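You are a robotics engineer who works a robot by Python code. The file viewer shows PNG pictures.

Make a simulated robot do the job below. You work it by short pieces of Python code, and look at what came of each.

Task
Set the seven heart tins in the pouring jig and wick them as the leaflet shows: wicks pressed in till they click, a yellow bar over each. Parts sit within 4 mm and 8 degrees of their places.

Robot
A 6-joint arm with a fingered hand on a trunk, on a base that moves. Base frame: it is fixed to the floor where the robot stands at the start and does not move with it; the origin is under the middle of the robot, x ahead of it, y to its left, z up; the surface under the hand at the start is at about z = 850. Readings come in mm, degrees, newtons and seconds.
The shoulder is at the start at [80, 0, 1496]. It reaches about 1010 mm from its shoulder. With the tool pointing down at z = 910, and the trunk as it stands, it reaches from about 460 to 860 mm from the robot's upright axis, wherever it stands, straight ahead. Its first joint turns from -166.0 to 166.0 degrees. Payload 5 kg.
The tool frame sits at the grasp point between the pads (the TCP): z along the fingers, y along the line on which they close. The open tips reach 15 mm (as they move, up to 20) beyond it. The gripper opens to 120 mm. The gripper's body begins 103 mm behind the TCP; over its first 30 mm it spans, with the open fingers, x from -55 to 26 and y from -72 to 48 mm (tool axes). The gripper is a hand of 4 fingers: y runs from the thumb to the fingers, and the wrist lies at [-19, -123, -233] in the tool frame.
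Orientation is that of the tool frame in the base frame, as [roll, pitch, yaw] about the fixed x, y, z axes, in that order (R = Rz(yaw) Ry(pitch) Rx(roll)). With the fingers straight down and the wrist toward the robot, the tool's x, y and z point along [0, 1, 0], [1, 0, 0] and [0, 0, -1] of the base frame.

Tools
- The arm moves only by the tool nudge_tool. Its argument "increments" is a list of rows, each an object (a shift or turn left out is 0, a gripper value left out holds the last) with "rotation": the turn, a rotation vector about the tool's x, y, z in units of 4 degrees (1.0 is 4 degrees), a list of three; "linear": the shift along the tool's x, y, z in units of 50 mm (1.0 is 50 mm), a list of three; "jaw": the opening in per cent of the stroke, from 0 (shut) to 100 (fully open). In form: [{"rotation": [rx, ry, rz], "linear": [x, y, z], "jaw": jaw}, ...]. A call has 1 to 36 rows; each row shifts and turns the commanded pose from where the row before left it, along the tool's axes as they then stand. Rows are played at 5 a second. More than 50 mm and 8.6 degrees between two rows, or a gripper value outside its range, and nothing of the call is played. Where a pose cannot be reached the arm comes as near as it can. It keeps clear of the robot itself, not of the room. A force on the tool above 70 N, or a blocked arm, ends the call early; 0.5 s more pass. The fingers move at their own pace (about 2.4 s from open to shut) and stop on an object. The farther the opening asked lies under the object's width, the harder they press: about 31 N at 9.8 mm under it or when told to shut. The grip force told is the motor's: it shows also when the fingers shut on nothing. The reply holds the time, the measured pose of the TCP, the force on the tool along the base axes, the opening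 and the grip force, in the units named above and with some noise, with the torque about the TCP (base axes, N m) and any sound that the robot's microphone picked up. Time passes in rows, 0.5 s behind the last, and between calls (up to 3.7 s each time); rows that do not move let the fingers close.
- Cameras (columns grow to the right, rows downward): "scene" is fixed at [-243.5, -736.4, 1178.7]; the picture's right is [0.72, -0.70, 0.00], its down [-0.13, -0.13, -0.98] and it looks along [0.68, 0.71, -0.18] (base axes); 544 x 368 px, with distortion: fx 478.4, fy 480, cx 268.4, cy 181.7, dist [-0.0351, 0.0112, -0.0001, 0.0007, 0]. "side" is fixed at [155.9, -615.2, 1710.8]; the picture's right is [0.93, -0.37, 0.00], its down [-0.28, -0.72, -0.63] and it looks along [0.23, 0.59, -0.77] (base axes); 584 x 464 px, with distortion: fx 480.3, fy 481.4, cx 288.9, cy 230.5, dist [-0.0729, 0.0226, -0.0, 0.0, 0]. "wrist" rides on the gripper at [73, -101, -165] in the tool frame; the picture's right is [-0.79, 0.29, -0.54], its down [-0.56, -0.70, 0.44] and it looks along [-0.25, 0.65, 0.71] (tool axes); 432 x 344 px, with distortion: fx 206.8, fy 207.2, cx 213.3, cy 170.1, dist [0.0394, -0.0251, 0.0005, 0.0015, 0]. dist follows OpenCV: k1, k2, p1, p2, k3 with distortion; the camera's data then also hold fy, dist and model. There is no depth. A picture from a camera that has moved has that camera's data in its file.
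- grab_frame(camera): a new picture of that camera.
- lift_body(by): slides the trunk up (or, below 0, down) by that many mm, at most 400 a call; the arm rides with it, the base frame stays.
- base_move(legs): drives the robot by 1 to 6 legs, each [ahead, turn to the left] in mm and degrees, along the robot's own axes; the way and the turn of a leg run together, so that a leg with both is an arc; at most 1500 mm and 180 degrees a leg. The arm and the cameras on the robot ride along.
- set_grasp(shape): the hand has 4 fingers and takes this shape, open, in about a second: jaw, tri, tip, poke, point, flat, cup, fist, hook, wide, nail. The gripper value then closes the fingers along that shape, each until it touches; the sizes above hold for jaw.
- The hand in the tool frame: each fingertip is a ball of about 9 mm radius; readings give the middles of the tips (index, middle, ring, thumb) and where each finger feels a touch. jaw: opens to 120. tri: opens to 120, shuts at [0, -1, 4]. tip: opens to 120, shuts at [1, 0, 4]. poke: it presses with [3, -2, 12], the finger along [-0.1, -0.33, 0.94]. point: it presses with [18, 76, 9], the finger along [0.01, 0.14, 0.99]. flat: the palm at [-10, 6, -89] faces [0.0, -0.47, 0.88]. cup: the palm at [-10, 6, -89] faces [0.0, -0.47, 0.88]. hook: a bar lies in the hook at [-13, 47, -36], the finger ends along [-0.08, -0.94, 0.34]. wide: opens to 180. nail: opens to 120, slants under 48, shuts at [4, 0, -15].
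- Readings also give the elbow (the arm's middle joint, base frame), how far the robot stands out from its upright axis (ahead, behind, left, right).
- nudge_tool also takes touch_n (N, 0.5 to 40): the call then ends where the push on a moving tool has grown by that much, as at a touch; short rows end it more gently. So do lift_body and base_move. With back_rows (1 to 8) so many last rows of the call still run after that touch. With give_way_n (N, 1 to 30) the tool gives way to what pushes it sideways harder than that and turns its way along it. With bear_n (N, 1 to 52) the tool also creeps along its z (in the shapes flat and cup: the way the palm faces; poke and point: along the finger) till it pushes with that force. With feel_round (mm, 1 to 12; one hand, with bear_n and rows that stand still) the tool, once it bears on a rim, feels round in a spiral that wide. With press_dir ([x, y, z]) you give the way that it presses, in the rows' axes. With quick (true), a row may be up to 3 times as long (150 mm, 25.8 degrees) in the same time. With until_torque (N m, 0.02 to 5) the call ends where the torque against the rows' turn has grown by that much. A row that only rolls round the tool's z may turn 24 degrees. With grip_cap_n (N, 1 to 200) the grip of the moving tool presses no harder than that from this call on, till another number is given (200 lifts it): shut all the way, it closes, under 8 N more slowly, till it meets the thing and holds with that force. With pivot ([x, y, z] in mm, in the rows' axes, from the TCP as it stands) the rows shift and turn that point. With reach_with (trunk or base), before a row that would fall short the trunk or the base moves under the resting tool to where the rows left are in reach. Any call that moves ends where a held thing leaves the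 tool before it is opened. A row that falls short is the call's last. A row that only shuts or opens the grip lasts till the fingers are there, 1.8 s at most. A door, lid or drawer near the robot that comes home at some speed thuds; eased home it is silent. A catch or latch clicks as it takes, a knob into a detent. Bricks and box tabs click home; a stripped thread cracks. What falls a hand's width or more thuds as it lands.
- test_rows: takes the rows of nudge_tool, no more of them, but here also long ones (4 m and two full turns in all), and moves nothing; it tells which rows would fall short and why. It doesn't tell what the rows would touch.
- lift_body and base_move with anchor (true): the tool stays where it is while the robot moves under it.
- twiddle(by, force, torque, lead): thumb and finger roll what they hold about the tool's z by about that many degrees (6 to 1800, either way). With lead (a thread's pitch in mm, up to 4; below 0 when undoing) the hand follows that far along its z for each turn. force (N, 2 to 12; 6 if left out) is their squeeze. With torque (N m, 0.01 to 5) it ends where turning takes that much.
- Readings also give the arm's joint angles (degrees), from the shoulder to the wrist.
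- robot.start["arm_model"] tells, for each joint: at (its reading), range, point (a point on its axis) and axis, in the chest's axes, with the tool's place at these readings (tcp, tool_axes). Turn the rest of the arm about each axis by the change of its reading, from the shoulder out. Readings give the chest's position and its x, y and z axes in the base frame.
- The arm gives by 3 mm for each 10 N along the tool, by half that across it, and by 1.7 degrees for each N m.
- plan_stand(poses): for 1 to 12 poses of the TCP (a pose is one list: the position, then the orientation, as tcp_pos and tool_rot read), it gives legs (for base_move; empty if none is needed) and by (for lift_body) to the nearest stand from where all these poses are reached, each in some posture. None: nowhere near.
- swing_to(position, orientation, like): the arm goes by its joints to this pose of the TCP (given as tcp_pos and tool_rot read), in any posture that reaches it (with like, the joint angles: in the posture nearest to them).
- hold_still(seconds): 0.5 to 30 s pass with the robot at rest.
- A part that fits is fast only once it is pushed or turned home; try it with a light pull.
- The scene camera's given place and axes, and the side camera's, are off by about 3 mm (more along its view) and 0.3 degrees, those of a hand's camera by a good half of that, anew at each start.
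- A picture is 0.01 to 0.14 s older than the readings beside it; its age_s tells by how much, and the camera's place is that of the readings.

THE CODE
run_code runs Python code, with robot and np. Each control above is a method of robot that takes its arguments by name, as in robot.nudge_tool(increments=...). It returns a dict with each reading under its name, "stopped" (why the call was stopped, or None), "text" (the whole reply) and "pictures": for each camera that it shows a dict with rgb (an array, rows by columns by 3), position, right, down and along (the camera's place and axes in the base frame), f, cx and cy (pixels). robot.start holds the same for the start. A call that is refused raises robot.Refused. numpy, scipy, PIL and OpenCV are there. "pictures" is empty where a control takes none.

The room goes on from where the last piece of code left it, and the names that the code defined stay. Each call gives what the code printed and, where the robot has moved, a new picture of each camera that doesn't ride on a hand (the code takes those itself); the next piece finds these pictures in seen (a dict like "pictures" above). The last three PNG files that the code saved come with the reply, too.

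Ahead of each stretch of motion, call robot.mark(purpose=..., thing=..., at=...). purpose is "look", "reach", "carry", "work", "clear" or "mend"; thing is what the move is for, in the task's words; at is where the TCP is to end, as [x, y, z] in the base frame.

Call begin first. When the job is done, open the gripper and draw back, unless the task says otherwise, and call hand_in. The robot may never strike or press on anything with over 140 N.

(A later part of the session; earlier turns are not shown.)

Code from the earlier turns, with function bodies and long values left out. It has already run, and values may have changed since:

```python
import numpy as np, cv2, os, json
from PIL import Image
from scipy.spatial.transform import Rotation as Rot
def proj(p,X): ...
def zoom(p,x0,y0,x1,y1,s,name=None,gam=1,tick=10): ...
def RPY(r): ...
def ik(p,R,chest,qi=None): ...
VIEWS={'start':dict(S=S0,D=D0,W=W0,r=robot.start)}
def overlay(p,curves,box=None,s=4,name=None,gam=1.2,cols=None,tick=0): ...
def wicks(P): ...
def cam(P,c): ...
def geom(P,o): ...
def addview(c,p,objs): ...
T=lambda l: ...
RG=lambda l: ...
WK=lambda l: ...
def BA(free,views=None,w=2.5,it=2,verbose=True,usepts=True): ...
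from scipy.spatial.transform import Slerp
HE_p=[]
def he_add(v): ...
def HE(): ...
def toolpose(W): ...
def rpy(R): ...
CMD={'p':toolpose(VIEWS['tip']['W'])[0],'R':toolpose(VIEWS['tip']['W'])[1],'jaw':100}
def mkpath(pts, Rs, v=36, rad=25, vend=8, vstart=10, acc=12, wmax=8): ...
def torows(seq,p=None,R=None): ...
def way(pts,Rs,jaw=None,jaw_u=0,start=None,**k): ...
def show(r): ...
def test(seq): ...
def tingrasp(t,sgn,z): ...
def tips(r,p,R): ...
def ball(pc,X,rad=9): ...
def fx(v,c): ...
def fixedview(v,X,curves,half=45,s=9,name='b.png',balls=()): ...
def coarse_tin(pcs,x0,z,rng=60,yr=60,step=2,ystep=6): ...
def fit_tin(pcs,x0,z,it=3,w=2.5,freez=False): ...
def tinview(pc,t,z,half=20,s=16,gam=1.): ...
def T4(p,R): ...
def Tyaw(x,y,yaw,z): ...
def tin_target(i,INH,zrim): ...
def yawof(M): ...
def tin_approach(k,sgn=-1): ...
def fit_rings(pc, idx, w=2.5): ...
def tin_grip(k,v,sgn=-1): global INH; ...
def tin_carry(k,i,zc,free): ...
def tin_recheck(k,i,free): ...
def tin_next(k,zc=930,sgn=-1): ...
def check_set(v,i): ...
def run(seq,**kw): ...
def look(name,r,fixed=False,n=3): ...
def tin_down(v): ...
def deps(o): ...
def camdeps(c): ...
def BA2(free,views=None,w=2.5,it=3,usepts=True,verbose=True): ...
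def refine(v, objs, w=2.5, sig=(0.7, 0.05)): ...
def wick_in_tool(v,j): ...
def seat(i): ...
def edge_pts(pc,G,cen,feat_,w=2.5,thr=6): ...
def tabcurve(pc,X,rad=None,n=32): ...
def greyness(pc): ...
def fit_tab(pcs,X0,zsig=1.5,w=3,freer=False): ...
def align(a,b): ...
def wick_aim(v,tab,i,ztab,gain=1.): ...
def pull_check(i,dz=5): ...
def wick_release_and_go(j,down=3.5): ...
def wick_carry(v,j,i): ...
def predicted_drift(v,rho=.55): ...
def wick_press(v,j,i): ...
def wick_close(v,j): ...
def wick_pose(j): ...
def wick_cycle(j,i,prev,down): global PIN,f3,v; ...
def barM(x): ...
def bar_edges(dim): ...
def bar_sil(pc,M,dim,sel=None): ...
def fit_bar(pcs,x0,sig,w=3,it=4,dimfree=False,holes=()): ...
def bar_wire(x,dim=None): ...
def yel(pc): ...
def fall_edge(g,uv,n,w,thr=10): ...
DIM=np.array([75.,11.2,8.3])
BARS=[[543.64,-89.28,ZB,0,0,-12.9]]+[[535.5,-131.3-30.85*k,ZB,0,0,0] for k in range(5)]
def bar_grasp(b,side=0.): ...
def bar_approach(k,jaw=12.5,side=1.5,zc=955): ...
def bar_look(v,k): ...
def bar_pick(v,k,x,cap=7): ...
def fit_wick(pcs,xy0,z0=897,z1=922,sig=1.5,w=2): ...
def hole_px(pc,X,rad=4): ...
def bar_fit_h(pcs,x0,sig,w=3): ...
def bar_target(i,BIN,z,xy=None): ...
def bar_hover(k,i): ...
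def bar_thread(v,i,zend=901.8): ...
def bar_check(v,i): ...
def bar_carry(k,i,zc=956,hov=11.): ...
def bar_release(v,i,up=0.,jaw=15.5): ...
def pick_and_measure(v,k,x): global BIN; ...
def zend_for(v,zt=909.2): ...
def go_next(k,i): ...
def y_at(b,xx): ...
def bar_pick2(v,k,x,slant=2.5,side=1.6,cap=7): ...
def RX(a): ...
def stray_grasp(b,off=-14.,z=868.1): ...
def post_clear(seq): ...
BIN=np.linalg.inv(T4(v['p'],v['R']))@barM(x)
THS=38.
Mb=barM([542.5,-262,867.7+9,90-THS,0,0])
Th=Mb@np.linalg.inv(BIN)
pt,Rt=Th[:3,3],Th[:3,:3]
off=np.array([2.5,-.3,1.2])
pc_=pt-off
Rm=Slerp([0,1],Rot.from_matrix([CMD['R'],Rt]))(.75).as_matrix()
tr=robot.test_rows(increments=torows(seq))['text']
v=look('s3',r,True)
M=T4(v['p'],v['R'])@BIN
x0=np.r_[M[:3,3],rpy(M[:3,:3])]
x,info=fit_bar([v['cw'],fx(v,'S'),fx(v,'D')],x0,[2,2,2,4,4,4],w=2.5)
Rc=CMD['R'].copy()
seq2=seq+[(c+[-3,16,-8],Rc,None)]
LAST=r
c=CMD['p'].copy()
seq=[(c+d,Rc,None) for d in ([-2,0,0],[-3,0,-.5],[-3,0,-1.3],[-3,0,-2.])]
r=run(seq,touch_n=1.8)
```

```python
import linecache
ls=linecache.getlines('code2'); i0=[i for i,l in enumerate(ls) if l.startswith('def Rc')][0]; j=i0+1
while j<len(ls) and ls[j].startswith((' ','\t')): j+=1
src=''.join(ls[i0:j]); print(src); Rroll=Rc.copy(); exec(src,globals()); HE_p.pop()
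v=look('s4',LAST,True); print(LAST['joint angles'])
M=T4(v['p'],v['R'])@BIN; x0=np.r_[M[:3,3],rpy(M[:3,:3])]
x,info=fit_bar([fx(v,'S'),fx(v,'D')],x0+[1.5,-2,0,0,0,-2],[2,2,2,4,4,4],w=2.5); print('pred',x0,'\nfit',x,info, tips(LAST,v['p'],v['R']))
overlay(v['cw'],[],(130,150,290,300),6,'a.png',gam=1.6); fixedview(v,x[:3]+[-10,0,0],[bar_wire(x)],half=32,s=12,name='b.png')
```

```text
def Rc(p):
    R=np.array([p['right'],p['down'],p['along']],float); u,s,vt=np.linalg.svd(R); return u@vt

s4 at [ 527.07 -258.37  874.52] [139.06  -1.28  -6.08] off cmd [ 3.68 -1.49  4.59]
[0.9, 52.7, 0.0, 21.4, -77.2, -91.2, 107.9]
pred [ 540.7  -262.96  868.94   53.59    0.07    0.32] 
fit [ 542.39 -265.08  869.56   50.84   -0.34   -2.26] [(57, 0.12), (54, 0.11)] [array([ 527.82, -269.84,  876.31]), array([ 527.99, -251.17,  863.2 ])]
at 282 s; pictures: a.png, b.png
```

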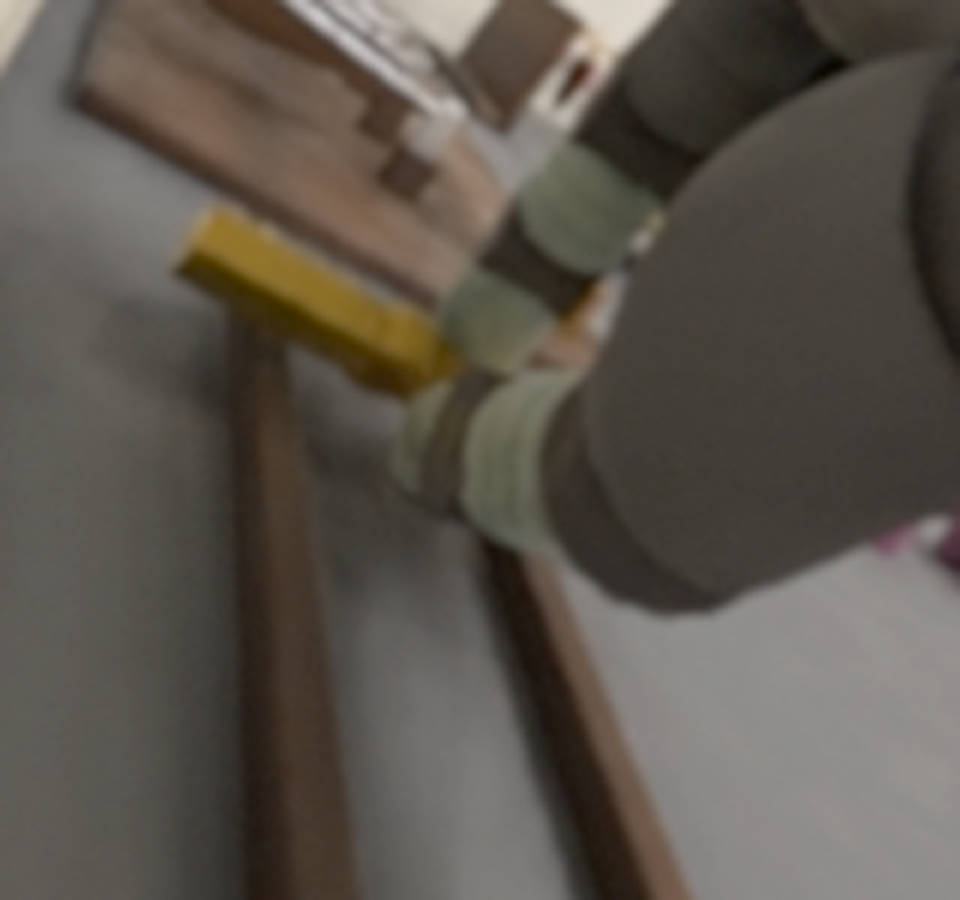

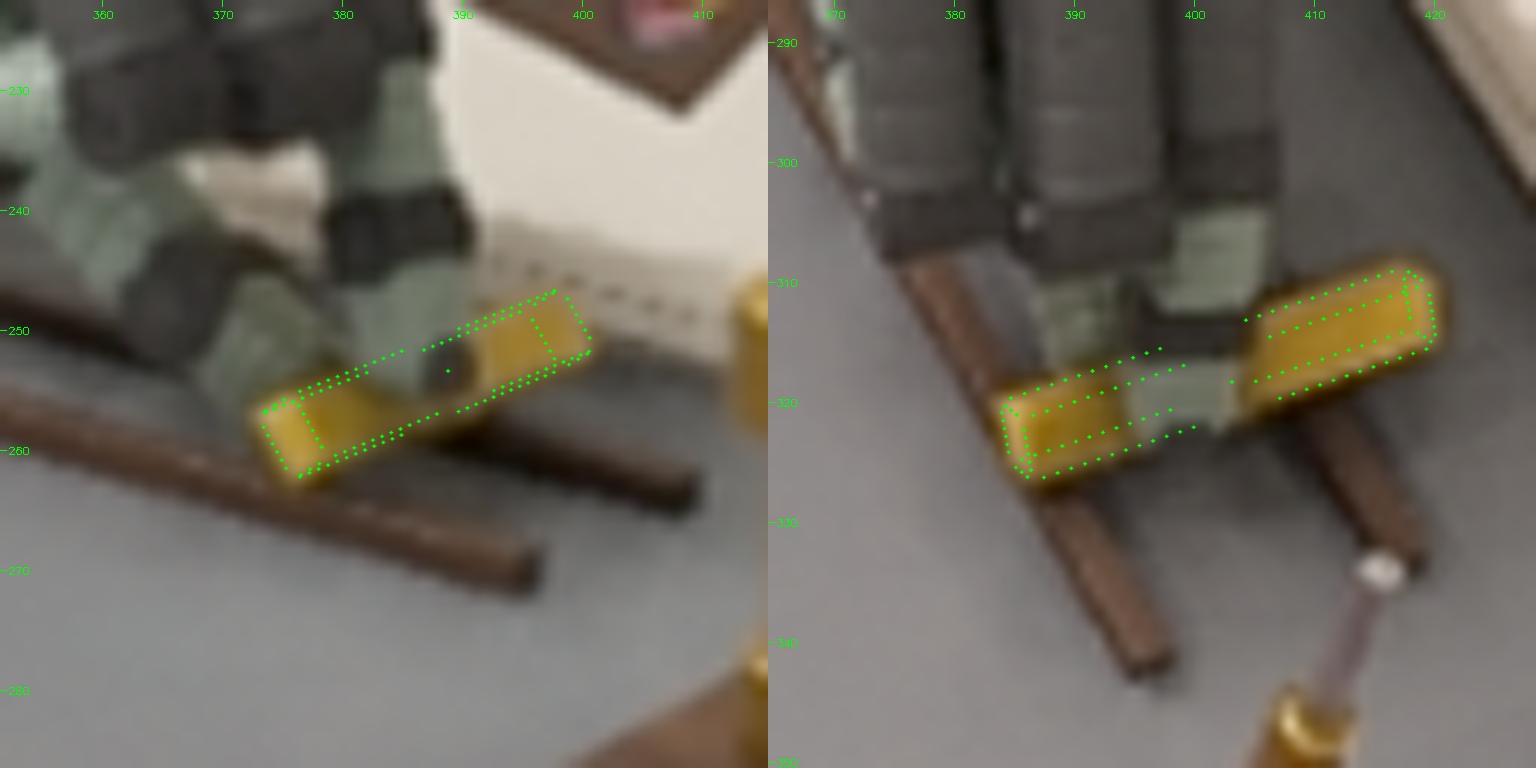

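```python
c=CMD['p'].copy()
seq=[(c+d,Rroll,None) for d in ([0,0,-1.2],[0,0,-2.1],[0,0,-2.8])]
r=run(seq,touch_n=1.8)
v=look('s5',r,True); print(r['joint angles'])
x,info=fit_bar([fx(v,'S'),fx(v,'D')],x-[0,0,2,0,0,0],[2,2,2,4,4,4],w=2.5); print('fit',x,info, tips(r,v['p'],v['R']))
overlay(v['cw'],[],(130,150,290,300),6,'a.png',gam=1.6); fixedview(v,x[:3]+[-10,0,0],[bar_wire(x)],half=32,s=12,name='b.png')
```

```text
clock=283.2 stopped=None tcp_pos=[526.3, -258.2, 872.0] tool_rot=[138.9, -1.4, -6.0] wrist_force=[0.3, -0.7, 1.7] opening=1.0 grasp_force=7.0 tips [[2.0, 9.7, 6.1], [-0.1, -12.9, 3.8]]
    {'touch': [[2.1, 3.7, 4.6], None, None, [0.8, -5.1, 3.5]], "joints allow a turn about the tool's z of": [0.0, -180.0]}
s5 at [ 527.24 -258.26  873.46] [138.89  -1.35  -6.07] off cmd [ 3.85 -1.38  6.32]
[0.9, 53.9, 0.0, 18.4, -77.2, -90.8, 109.7]
fit [ 541.64 -265.54  867.71   50.58   -0.18   -2.71] [(58, 0.13), (56, 0.14)] [array([ 527.99, -269.72,  875.28]), array([ 528.17, -251.1 ,  862.11])]
at 283 s; pictures: scene, side, a.png, b.png
```

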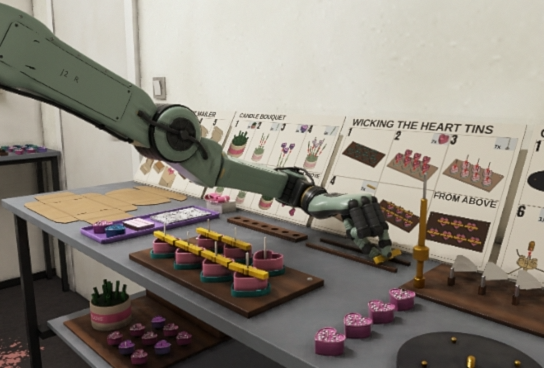

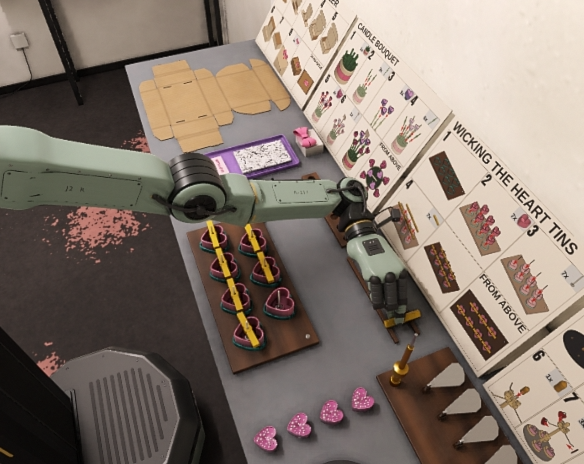

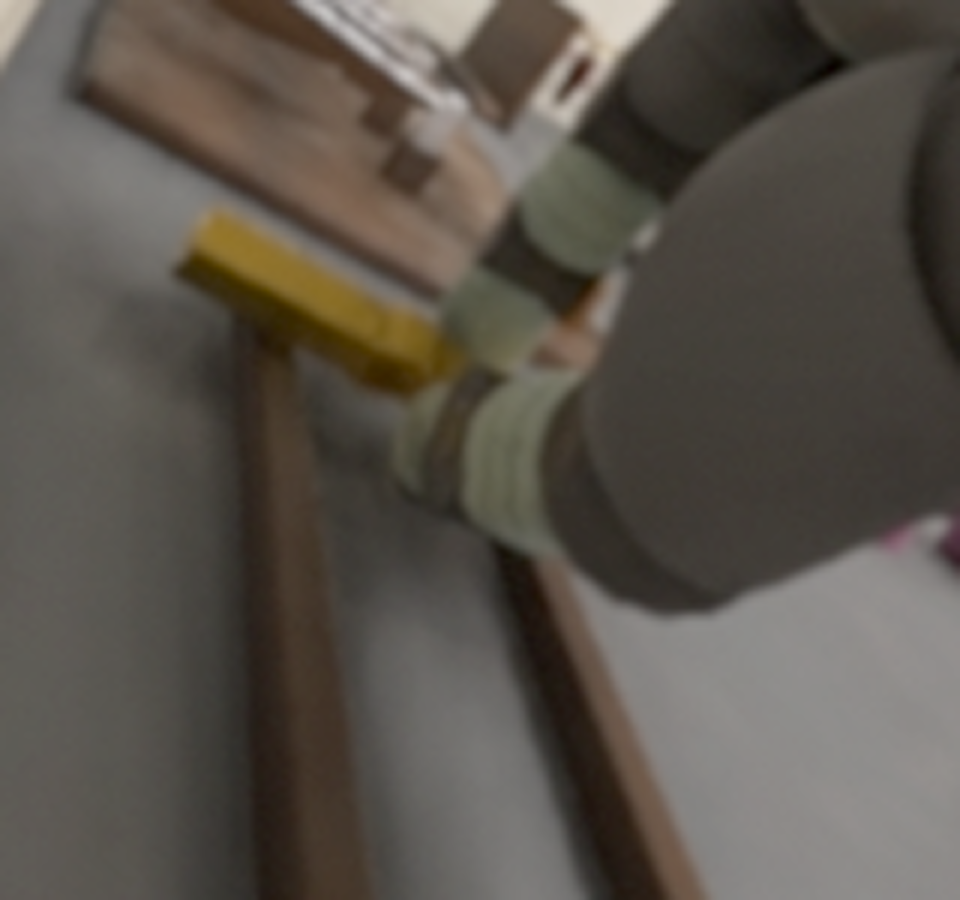

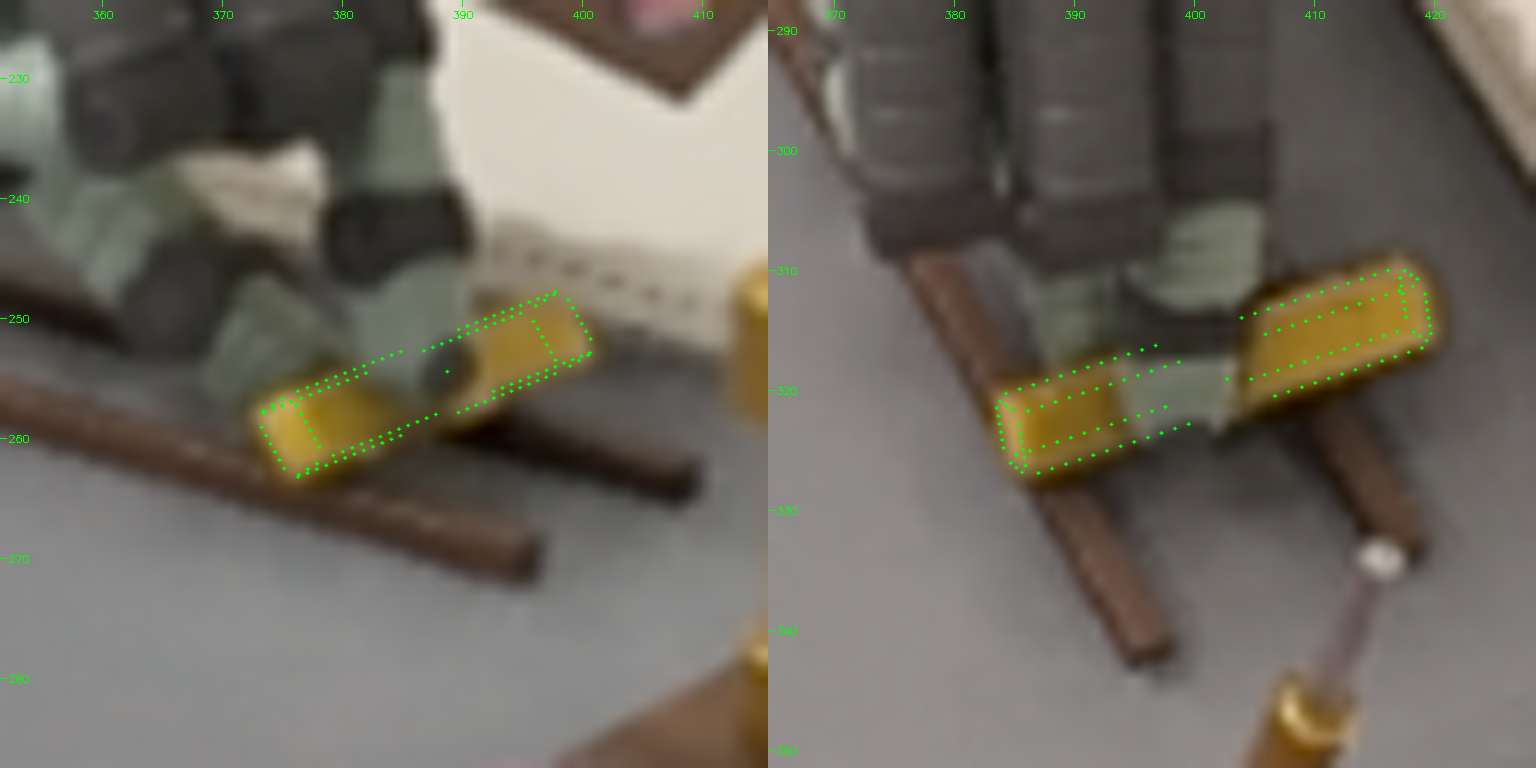

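```python
robot.mark(purpose='work',thing='yellow bar',at=[527.,-240.,879.])
c=CMD['p'].copy()
r=run([(c+[0,.6,1.1],Rroll,8.5)]+[(c+[0,.6,1.1],Rroll,None)]*2)
v=look('s6',r,True)
x,info=fit_bar([fx(v,'S'),fx(v,'D')],x,[2,2,2,15,4,4],w=2.5); print('fit',x,info, tips(r,v['p'],v['R']))
overlay(v['cw'],[],(130,150,290,300),6,'a.png',gam=1.6); fixedview(v,x[:3]+[-10,0,0],[bar_wire(x)],half=32,s=12,name='b.png')
```

```text
clock=284.3 stopped=None tcp_pos=[526.7, -256.9, 873.2] tool_rot=[139.0, -1.4, -6.0] wrist_force=[-0.3, -1.0, 1.6] opening=12.8 grasp_force=0.0 tips [[3.1, 16.0, 5.6], [0.1, -15.2, 2.9]]
    {'mean force': [0.04, -0.51, 1.45], 'touch': [None, None, None, [4.8, -18.8, 15.0]], "joints allow a turn about the tool's z of": [0.0, -180.0]}
s6 at [ 525.85 -257.96  873.39] [138.89  -1.33  -6.06] off cmd [ 2.46 -1.69  5.15]
fit [ 541.61 -266.38  866.29   53.21   -0.13   -6.29] [(60, 0.16), (54, 0.14)] [array([ 527.13, -273.92,  879.76]), array([ 527.24, -248.51,  861.21])]
at 284 s; pictures: scene, side, a.png, b.png
```

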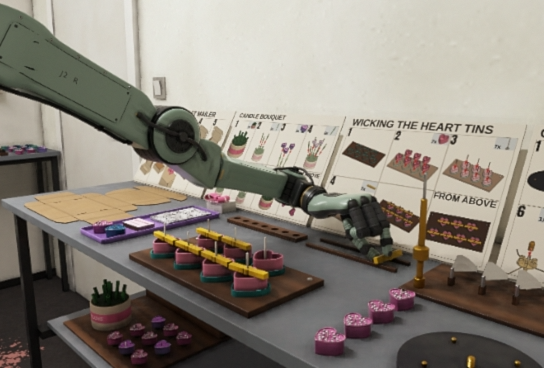

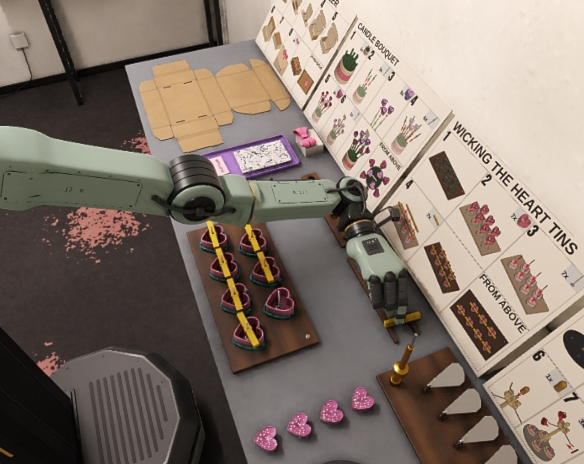

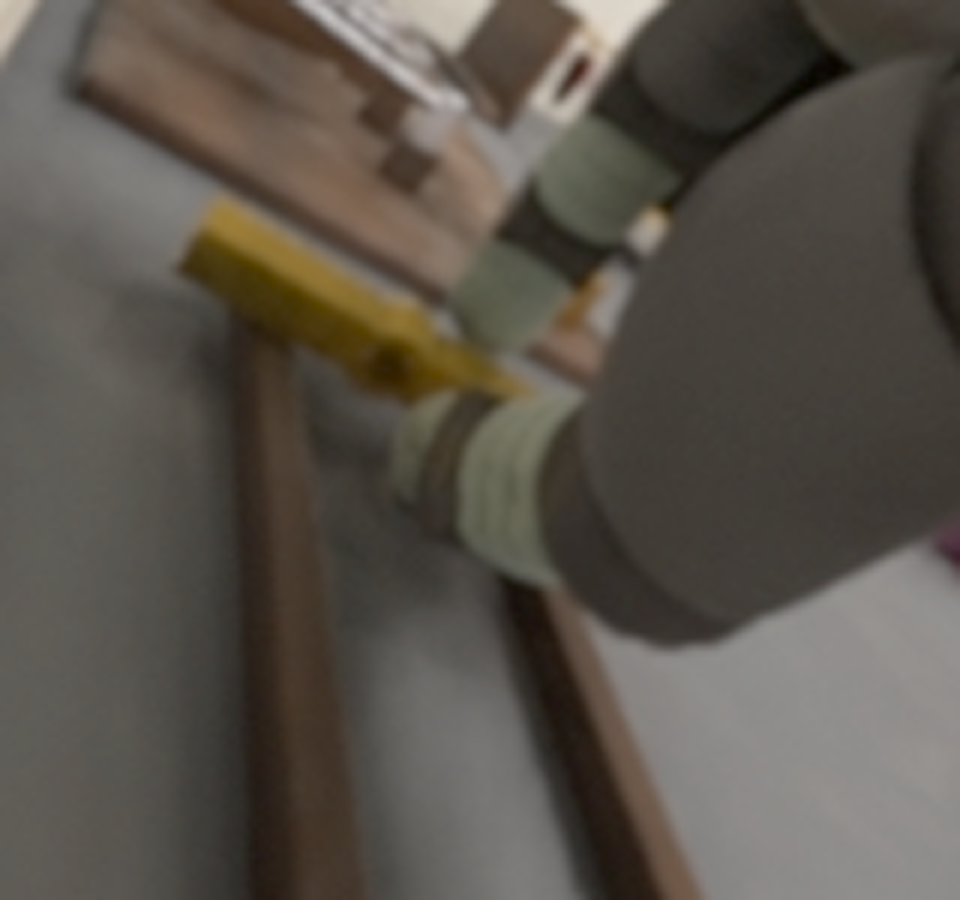

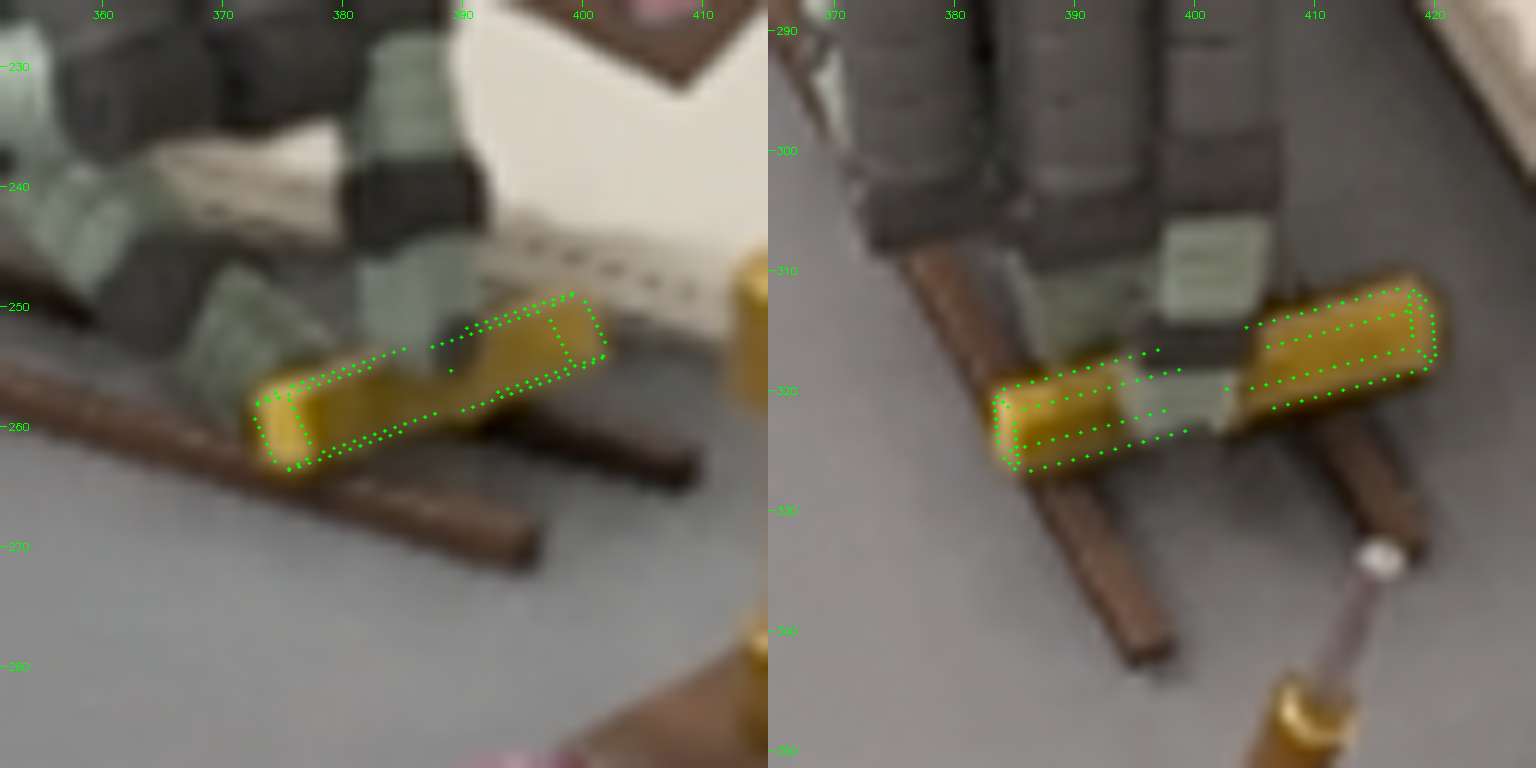

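```python
def wire_edges(x,dim=DIM):
    M=barM(x); L,W,t=np.array(dim)/2; P=[]
    for sy in (-1,1):
        for sz in (-1,1): P.append(np.c_[np.linspace(-L,L,16),np.full(16,sy*W),np.full(16,sz*t)])
    for sx in (-1,1):
        for sz in (-1,1): P.append(np.c_[np.full(7,sx*L),np.linspace(-W,W,7),np.full(7,sz*t)])
        for sy in (-1,1): P.append(np.c_[np.full(6,sx*L),np.full(6,sy*W),np.linspace(-t,t,6)])
    return np.vstack(P)@M[:3,:3].T+M[:3,3]
rows_=[]
for nm in ['s5','s6']:
    vv=VIEWS[nm]; ims=[zoom(vv['cw'],160,175,230,225,10,None,1.8,10)]
    for cc,bx in (('S',(366,248,394,268)),('D',(378,310,406,330))): ims.append(zoom(fx(vv,cc),*bx,25,None,1.4,5))
    rows_.append(np.hstack(ims))
Image.fromarray(np.vstack(rows_)).save('e.png')
for roll in (90,80,70,60,50):
    xx,info=fit_bar([fx(v,'S'),fx(v,'D')],np.r_[x[:3],roll,0,-6],[3,3,3,.1,4,4],w=2.5); print(xx,info)
    # face widths in the wrist picture
    pc=v['cw']; M=barM(xx); pts=np.array([[25,5.6,4.15],[25,5.6,-4.15],[25,-5.6,-4.15]])@M[:3,:3].T+M[:3,3]; u=proj(pc,pts); tdir=proj(pc,pts[:1]+M[:3,0])[0]-u[0]; n=np.array([tdir[1],-tdir[0]])/np.linalg.norm(tdir); print('   top',abs((u[1]-u[0])@n).round(2),'funnel',abs((u[2]-u[1])@n).round(2))
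from scipy.ndimage import map_coordinates
for nm in ['s5','s6']:
    pc=VIEWS[nm]['cw']; c0=np.array([177.,195.]); prof=[]
    for s_ in np.arange(-9,9.1,.75):
        P=c0+s_*n*np.sign(n[1])+np.linspace(-5,5,11)[:,None]*tdir/np.linalg.norm(tdir)
        prof.append([map_coordinates(pc['rgb'][...,k].astype(float),P[:,::-1].T,order=1).mean() for k in (0,2)])
    print(nm); print(np.array(prof).T.round().astype(int))
```

```text
[ 541.15 -266.57  866.98   89.99    0.8    -5.98] [(60, 0.27), (54, 0.15)]
   top 2.61 funnel 11.41
[ 541.25 -266.48  866.72   80.      0.07   -6.3 ] [(59, 0.2), (55, 0.1)]
   top 4.03 funnel 10.55
[ 541.38 -266.45  866.54   70.     -0.13   -6.24] [(60, 0.13), (55, 0.13)]
   top 5.37 funnel 9.34
[ 541.64 -266.41  866.25   60.     -0.19   -6.08] [(55, 0.16), (54, 0.13)]
   top 6.58 funnel 7.83
[ 541.57 -266.36  866.33   50.     -0.21   -6.47] [(59, 0.22), (54, 0.14)]
   top 7.55 funnel 6.09
s5
[[ 36  39  49  62  75  85  92  96  98  99 100 100 100  99  97  91  78  59  41  29  25  24  23  21  20]
 [ 19  26  39  53  61  61  55  43  31  22  17  16  15  16  16  16  12   5   1   0   0   1   2   2   3]]
s6
[[ 41  44  55  70  85  96 102 105 106 105 102  95  81  64  49  40  36  33  32  31  30  29  27  25  22]
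 [ 22  28  38  48  51  47  38  29  23  21  21  18  13   6   1   0   1   1   2   2   2   2   3   3   4]]
at 284 s; pictures: none, as the robot has not moved
```

View /workdir/runs/start0/e.png

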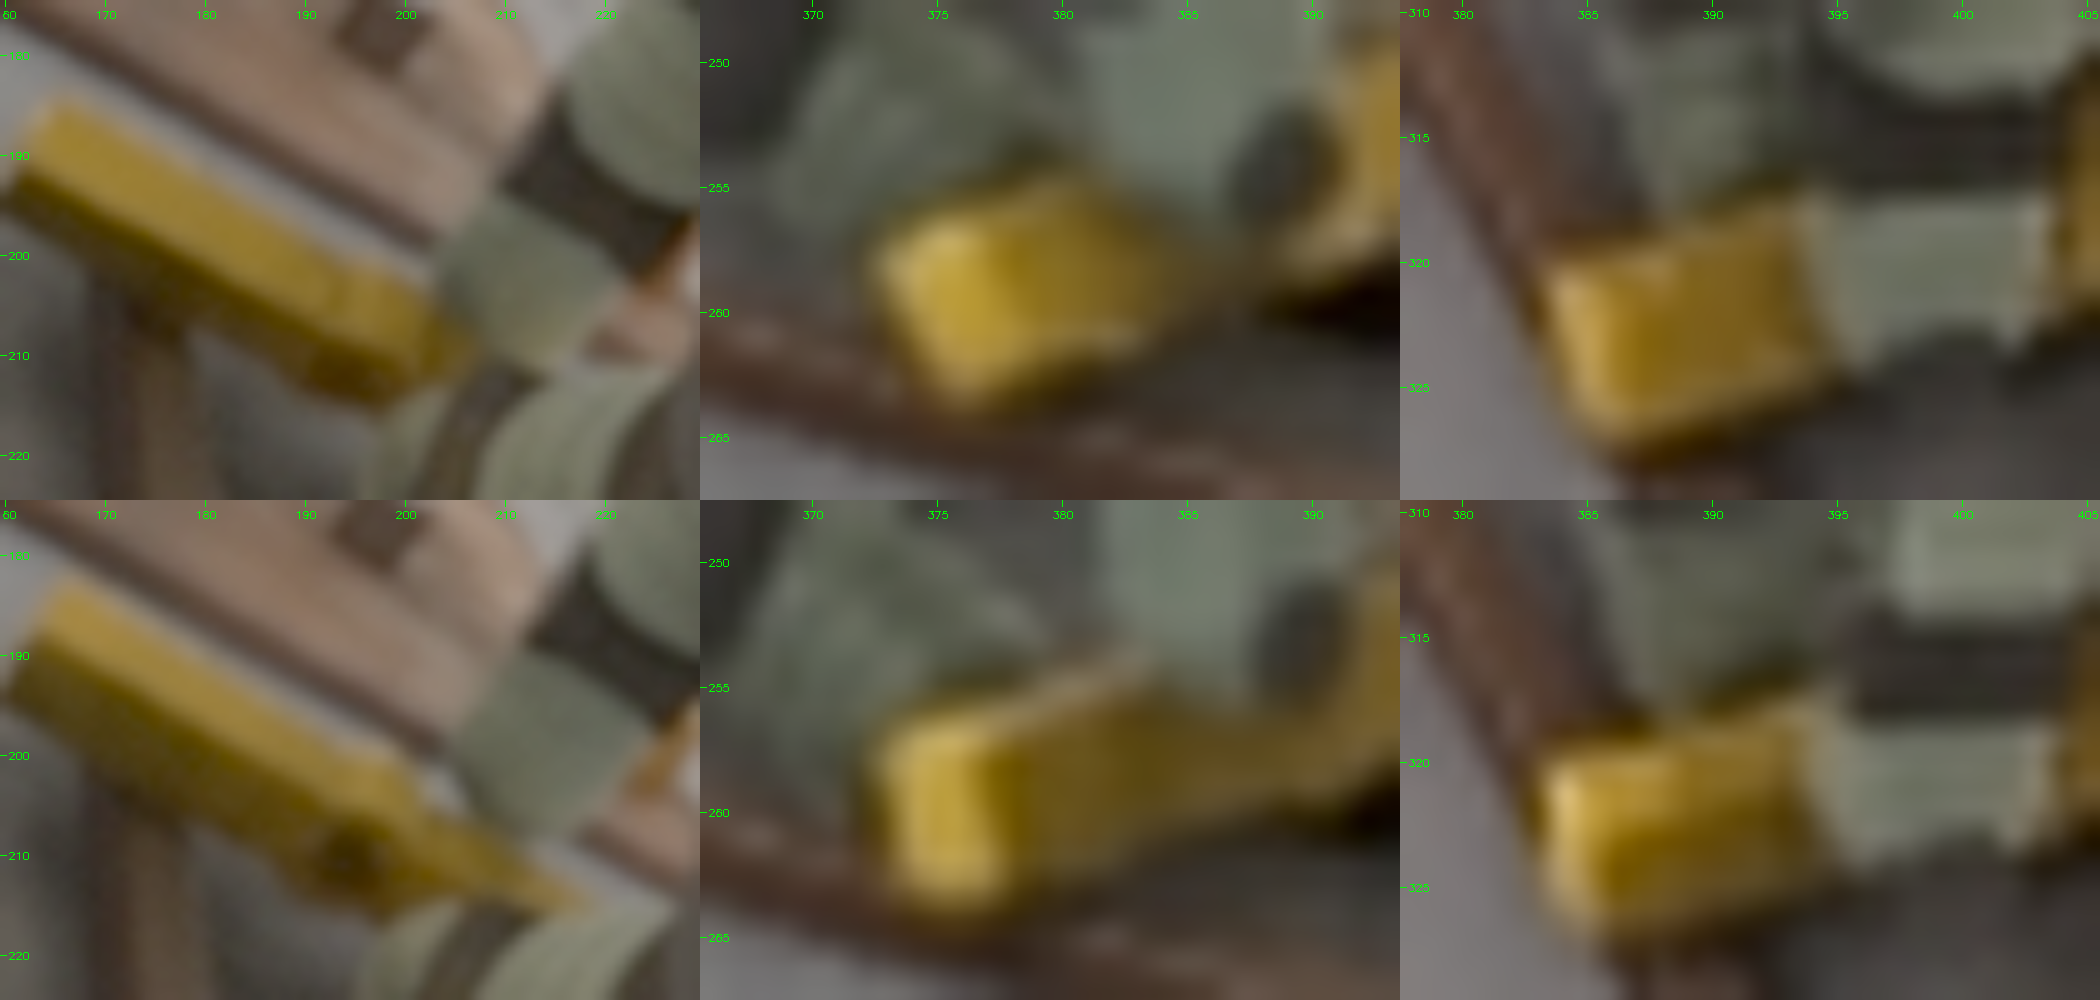

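```python
CMD['p']=np.array([525.2,-257.5,872.5]); CMD['R']=RPY([138.95,-1.35,-6.05]); c=CMD['p'].copy(); Rr=CMD['R'].copy()
seq=[(c+d,Rr,None) for d in ([0,1.5,.3],[0,3.6,.5],[0,6,.7],[0,8.8,1.],[0,12,1.8],[0,15,4.])]
BARS.append([541.3,-258.5,864.6,0,0,-6.2]); g,Rg=bar_grasp(BARS[6],0.5)
Rm=Slerp([0,1],Rot.from_matrix([Rr,Rg]))(.3).as_matrix()
seq+=way([c+[1,17,19],g+[0,0,22]],[Rm,Rg],start=(seq[-1][0],Rr),rad=9,v=20,vstart=6,vend=5,acc=8,jaw=12.5,jaw_u=.7)
tr=robot.test_rows(increments=torows(seq))['text']; print(len(seq),tr); assert tr.startswith('every')
r=run(seq)
v=look('s7',r,True)
x,info=fit_bar([fx(v,'S'),fx(v,'D')],BARS[6],[3,3,2,20,4,6],w=3); print('fit',x,info)
overlay(v['cw'],[],(120,140,280,290),6,'a.png',gam=1.6); fixedview(v,x[:3]+[-10,0,0],[],half=32,s=12,name='b.png')
```

```text
13 every row is in reach
fingertips at the last pose, as now bent (base frame): [[532.0, -274.0, 888.0], [521.0, -249.0, 961.0], [499.0, -245.0, 970.0], [534.0, -243.0, 888.0]]
clock=287.5 stopped=None tcp_pos=[532.8, -259.6, 892.5] tool_rot=[176.6, 0.0, -6.0] wrist_force=[0.3, -0.8, 0.5] opening=15.8 grasp_force=0.0 tips [[2.0, 17.6, 4.8], [-1.2, -17.9, 3.8]]
    {"joints allow a turn about the tool's z of": [20.0, -160.0]}
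s7 at [ 533.12 -257.73  892.3 ] [176.45   0.01  -6.08] off cmd [2.75 0.43 0.47]
fit [ 542.05 -267.54  865.27   31.95    0.33   -6.17] [(60, 0.18), (9, 0.08)]
at 288 s; pictures: scene, side, a.png, b.png
```

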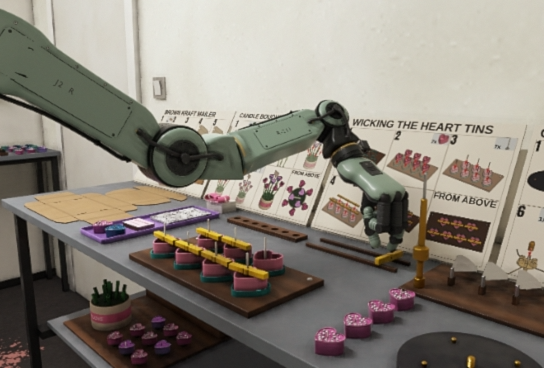

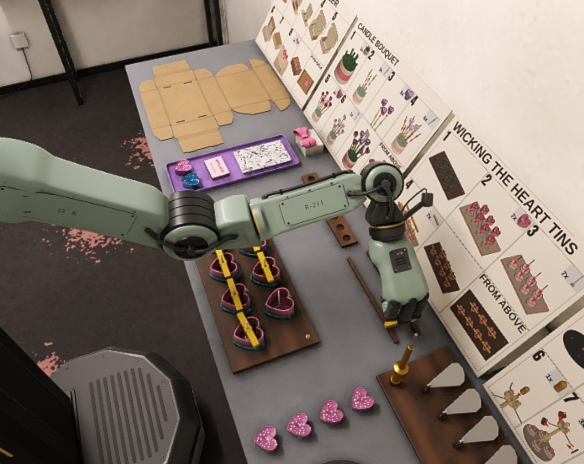

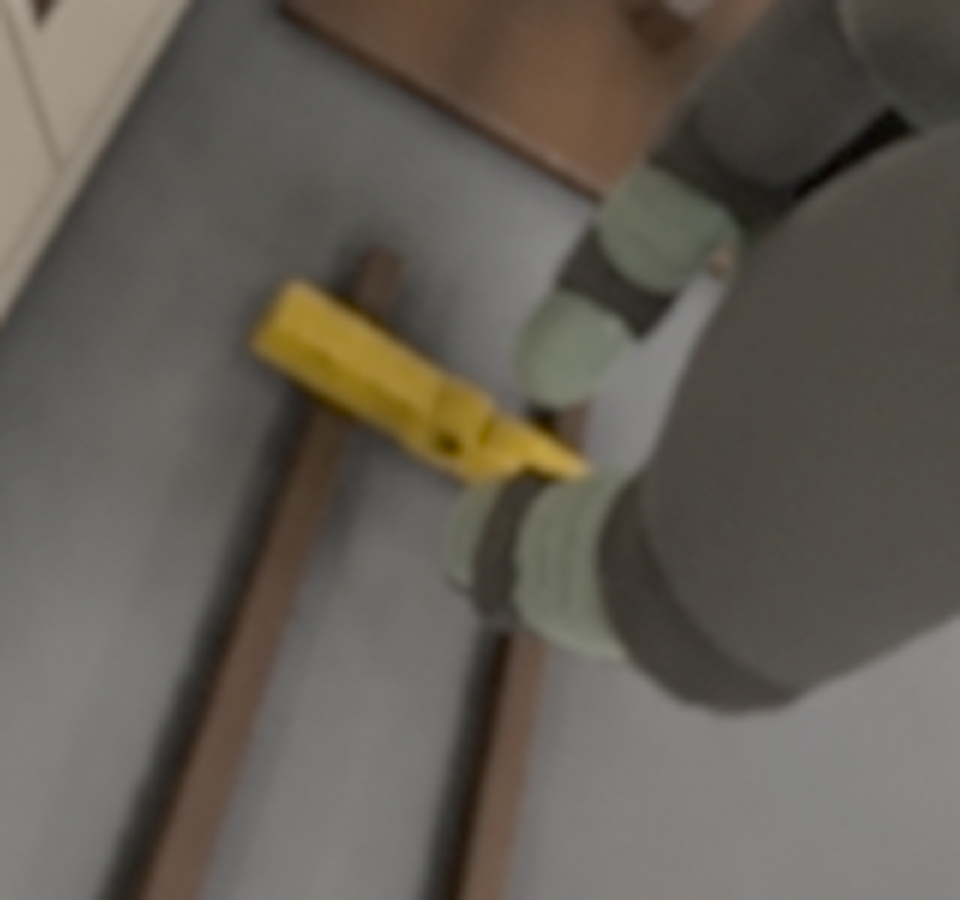

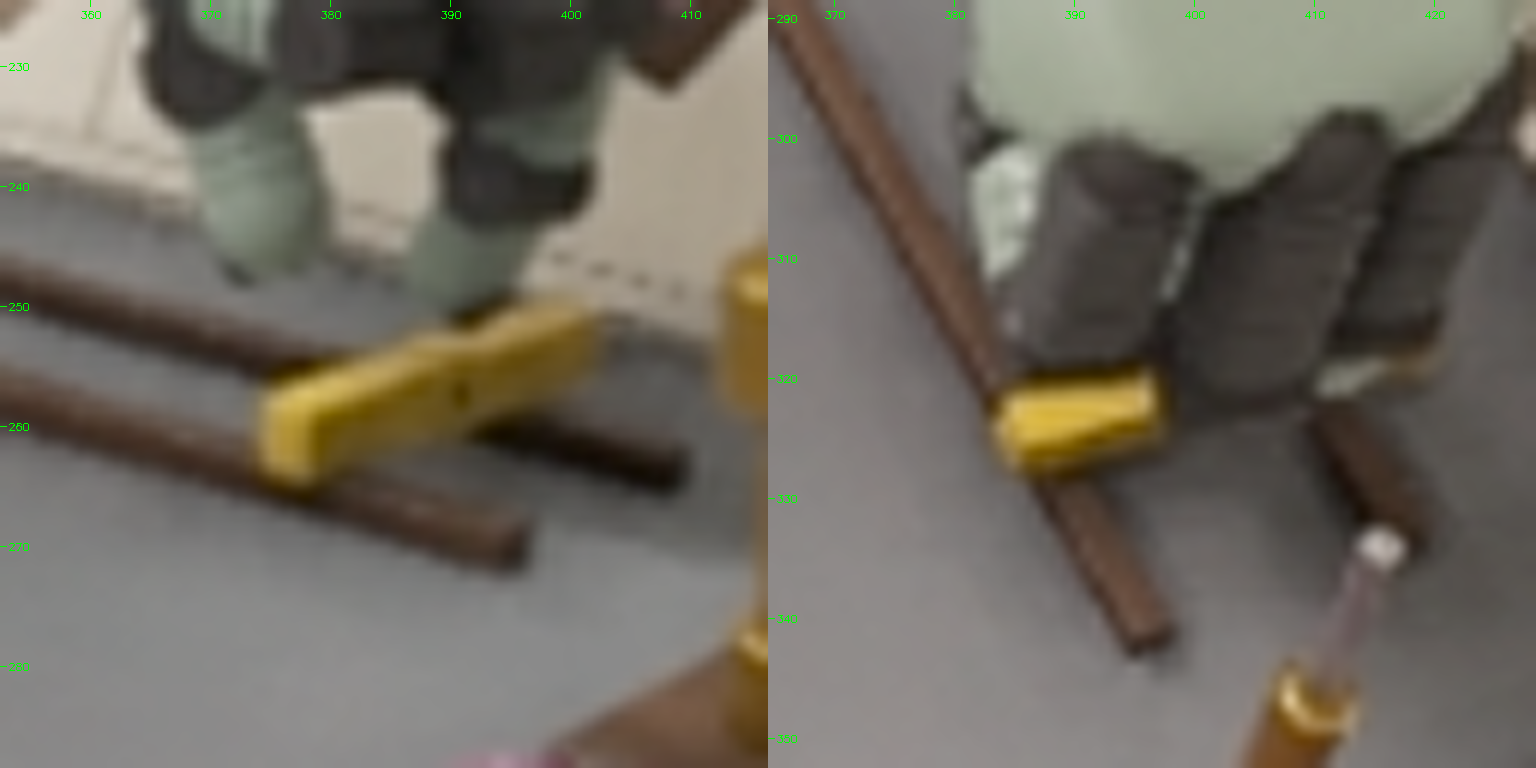

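```python
xw,info=fit_bar([v['cw']],[541,-266.5,865.9,90,0,-6.2],[3,3,.3,.3,.3,3],w=3.5); print('wrist',xw,info)
xf,info=fit_bar([fx(v,'S'),fx(v,'D')],[542,-267.5,865.6,90,0,-6.2],[3,3,1,.3,.3,3],w=2.5); print('fixed',xf,info)
IDX=np.array([2.1,16.9,5.3])
def ball_at(b,yy,zz):
    # index ball centre, given from the bar's lower left edge at the hub
    a=np.radians(b[5]); ny=np.array([-np.sin(a),np.cos(a),0]); return b[:3]+ny*(4.15+yy)+[0,0,zz-5.6]
Rg=RPY([176.4,0,-6.2]); g1=ball_at(xw,-19.8,9.6)-Rg@IDX
c1=CMD['p']+(g1-v['p'])-predicted_drift(v,.8); print(g1,c1,CMD['p'])
robot.mark(purpose='mend',thing='yellow bar',at=[float(a) for a in g1])
seq=way([c1+[0,0,11],c1],[Rg,Rg],rad=6,v=9,vstart=6,vend=3)
r=run(seq); assert r['stopped'] is None
v=look('s8',r,True)
xw2,info=fit_bar([v['cw']],xw,[3,3,.3,.3,.3,3],w=3.); print('wrist',xw2,info)
print('index from pivot',(v['p']+v['R']@IDX)-ball_at(xw2,0,0), 'by reading',np.array(r['tcp_pos'])+v['R']@IDX-ball_at(xw2,0,0))
overlay(v['cw'],[bar_wire(xw2)],(140,150,280,280),7,'a.png',gam=1.6); fixedview(v,xf[:3]+[0,0,5],[],half=32,s=12,name='b.png',balls=[v['p']+v['R']@IDX+(xf[:3]-xw[:3])])
```

```text
wrist [ 539.54 -268.65  865.93   90.01    0.02   -5.59] [(40, 0.16)]
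fixed [ 540.81 -269.23  866.17   90.02    0.27   -5.14] [(65, 0.21), (20, 0.23)]
[ 537.78 -266.9   874.15] [ 535.58 -267.24  873.68] [ 530.37 -258.16  891.83]
clock=288.8 stopped=None tcp_pos=[536.7, -267.4, 873.9] tool_rot=[176.4, 0.0, -5.9] wrist_force=[-0.6, 0.1, -1.0] opening=15.8 grasp_force=0.1 tips [[2.0, 17.6, 4.8], [-1.2, -17.9, 3.8]]
    {"joints allow a turn about the tool's z of": [10.0, -150.0]}
s8 at [ 537.55 -267.05  874.18] [176.47  -0.04  -6.03] off cmd [1.96 0.2  0.5 ]
wrist [ 540.31 -268.75  865.93   90.02    0.03   -5.56] [(32, 0.1)]
index from pivot [ -2.88 -19.74   9.6 ] by reading [ -3.73 -20.1    9.32]
at 289 s; pictures: scene, side, a.png, b.png
```

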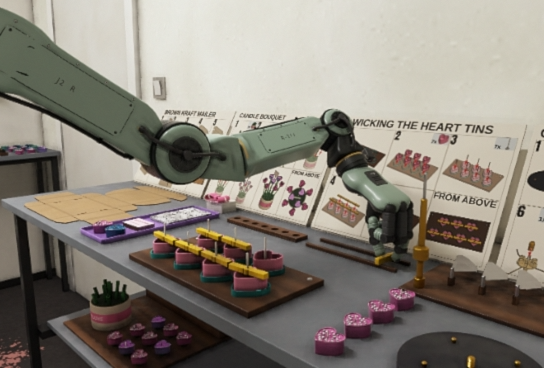

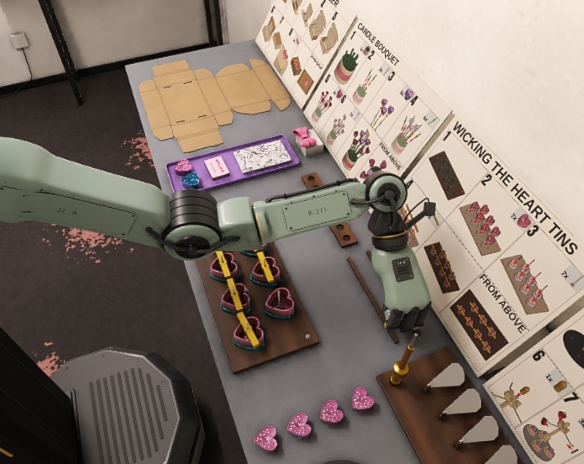

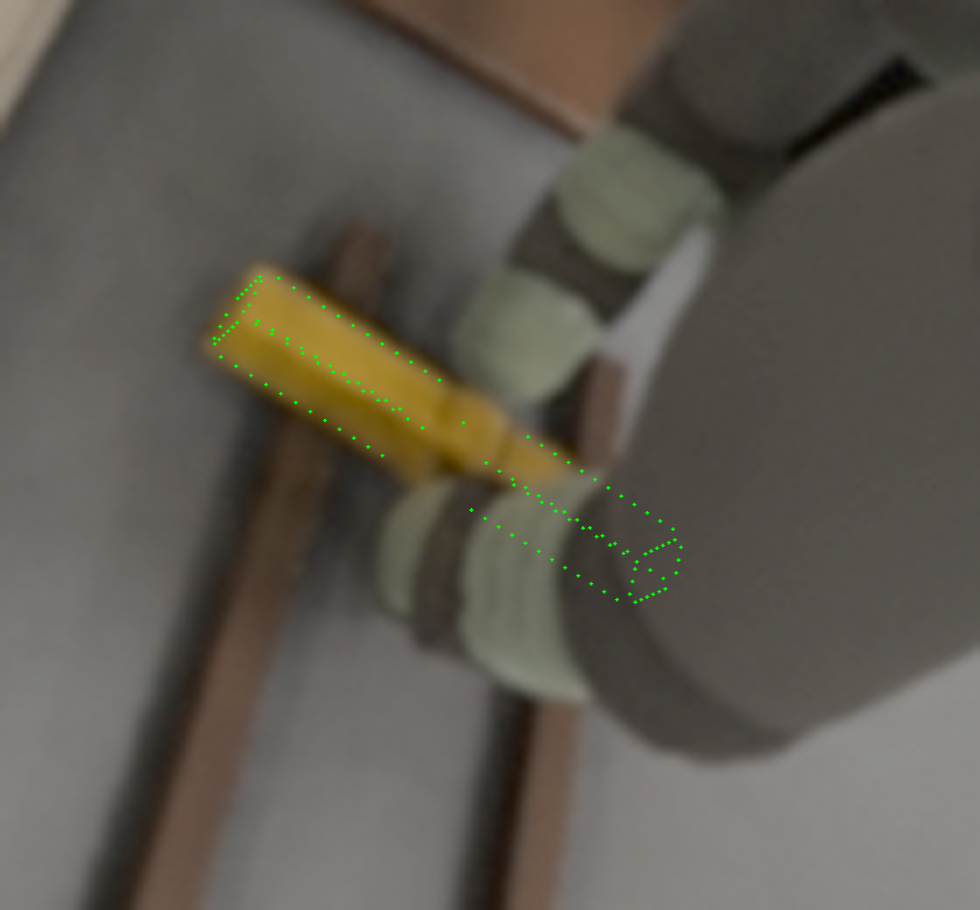

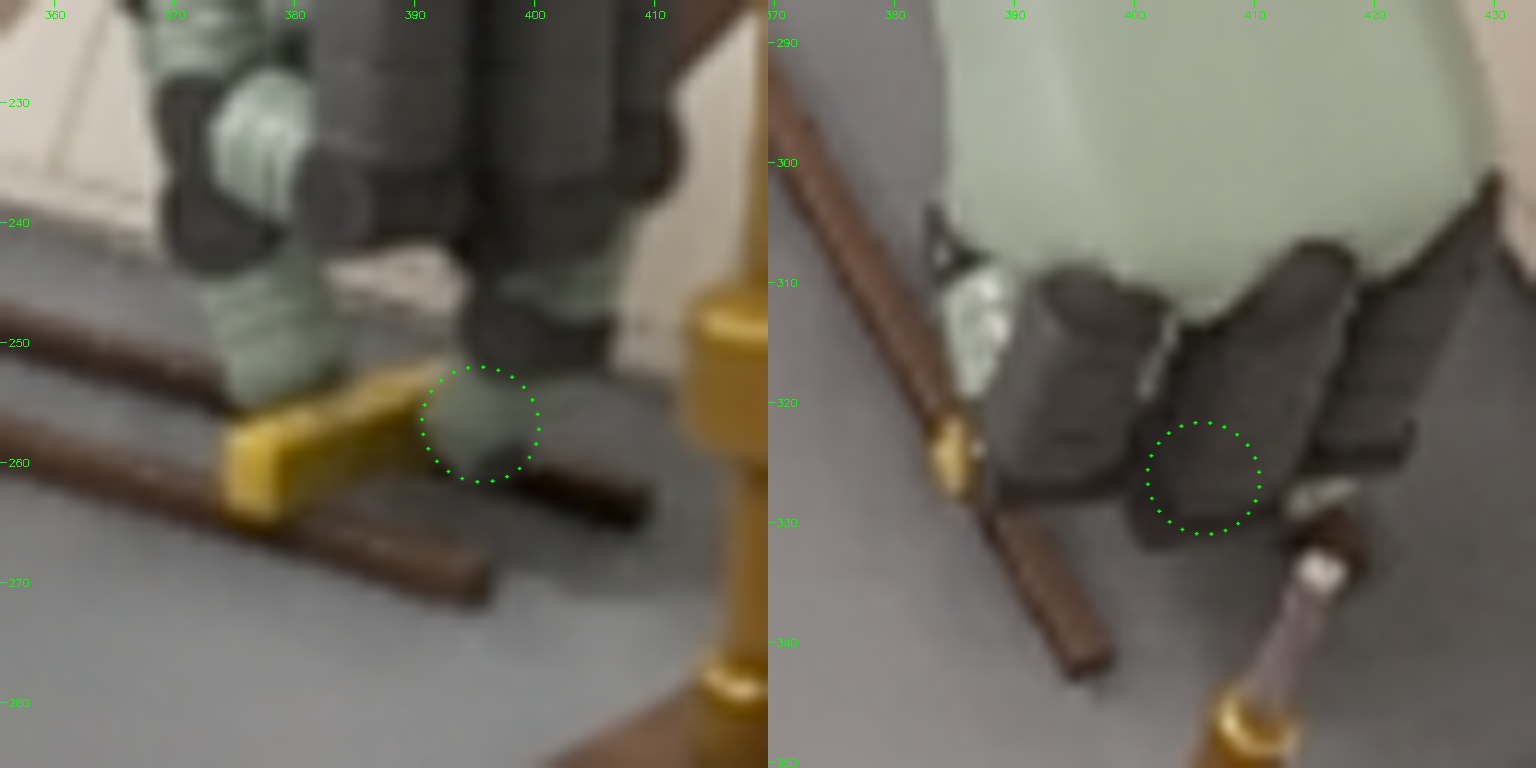

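```python
c=CMD['p'].copy(); a=np.radians(-5.6); ny=np.array([-np.sin(a),np.cos(a),0])
pts=[(-17,10),(-14,11.8),(-11,13.4),(-8,14.8),(-5,16.3),(-2,18.7),(0,22.5)]
seq=[(c+ny*(yy+19.9)+[.5,0,zz-9.5],Rg,None) for yy,zz in pts]
BARS[6]=list(np.r_[(ball_at(xw2,5.6,0))[:2],864.6,0,0,-5.6]); g,Rg2=bar_grasp(BARS[6],0.5); print(g)
hv=g+[0,0,21]-(v['p']-CMD['p'])*[.8,.8,0]
seq+=way([hv],[Rg2],start=(seq[-1][0],Rg),v=8,vstart=6,vend=4)
r=run(seq)
v=look('s9',r,True)
overlay(v['cw'],[],(120,140,280,290),6,'a.png',gam=1.6); fixedview(v,g+[0,0,-5],[],half=32,s=12,name='b.png')
```

```text
[ 530.33 -258.82  869.83]
clock=291.3 stopped=None tcp_pos=[531.8, -258.9, 891.1] tool_rot=[176.5, 0.0, -5.4] wrist_force=[-0.1, 0.1, -0.1] opening=15.8 grasp_force=0.0 tips [[2.0, 17.6, 4.8], [-1.2, -17.9, 3.8]]
    {"joints allow a turn about the tool's z of": [20.0, -160.0]}
s9 at [ 533.11 -261.81  891.71] [176.37  -0.1   -5.56] off cmd [ 4.36 -2.83  0.88]
at 291 s; pictures: scene, side, a.png, b.png
```

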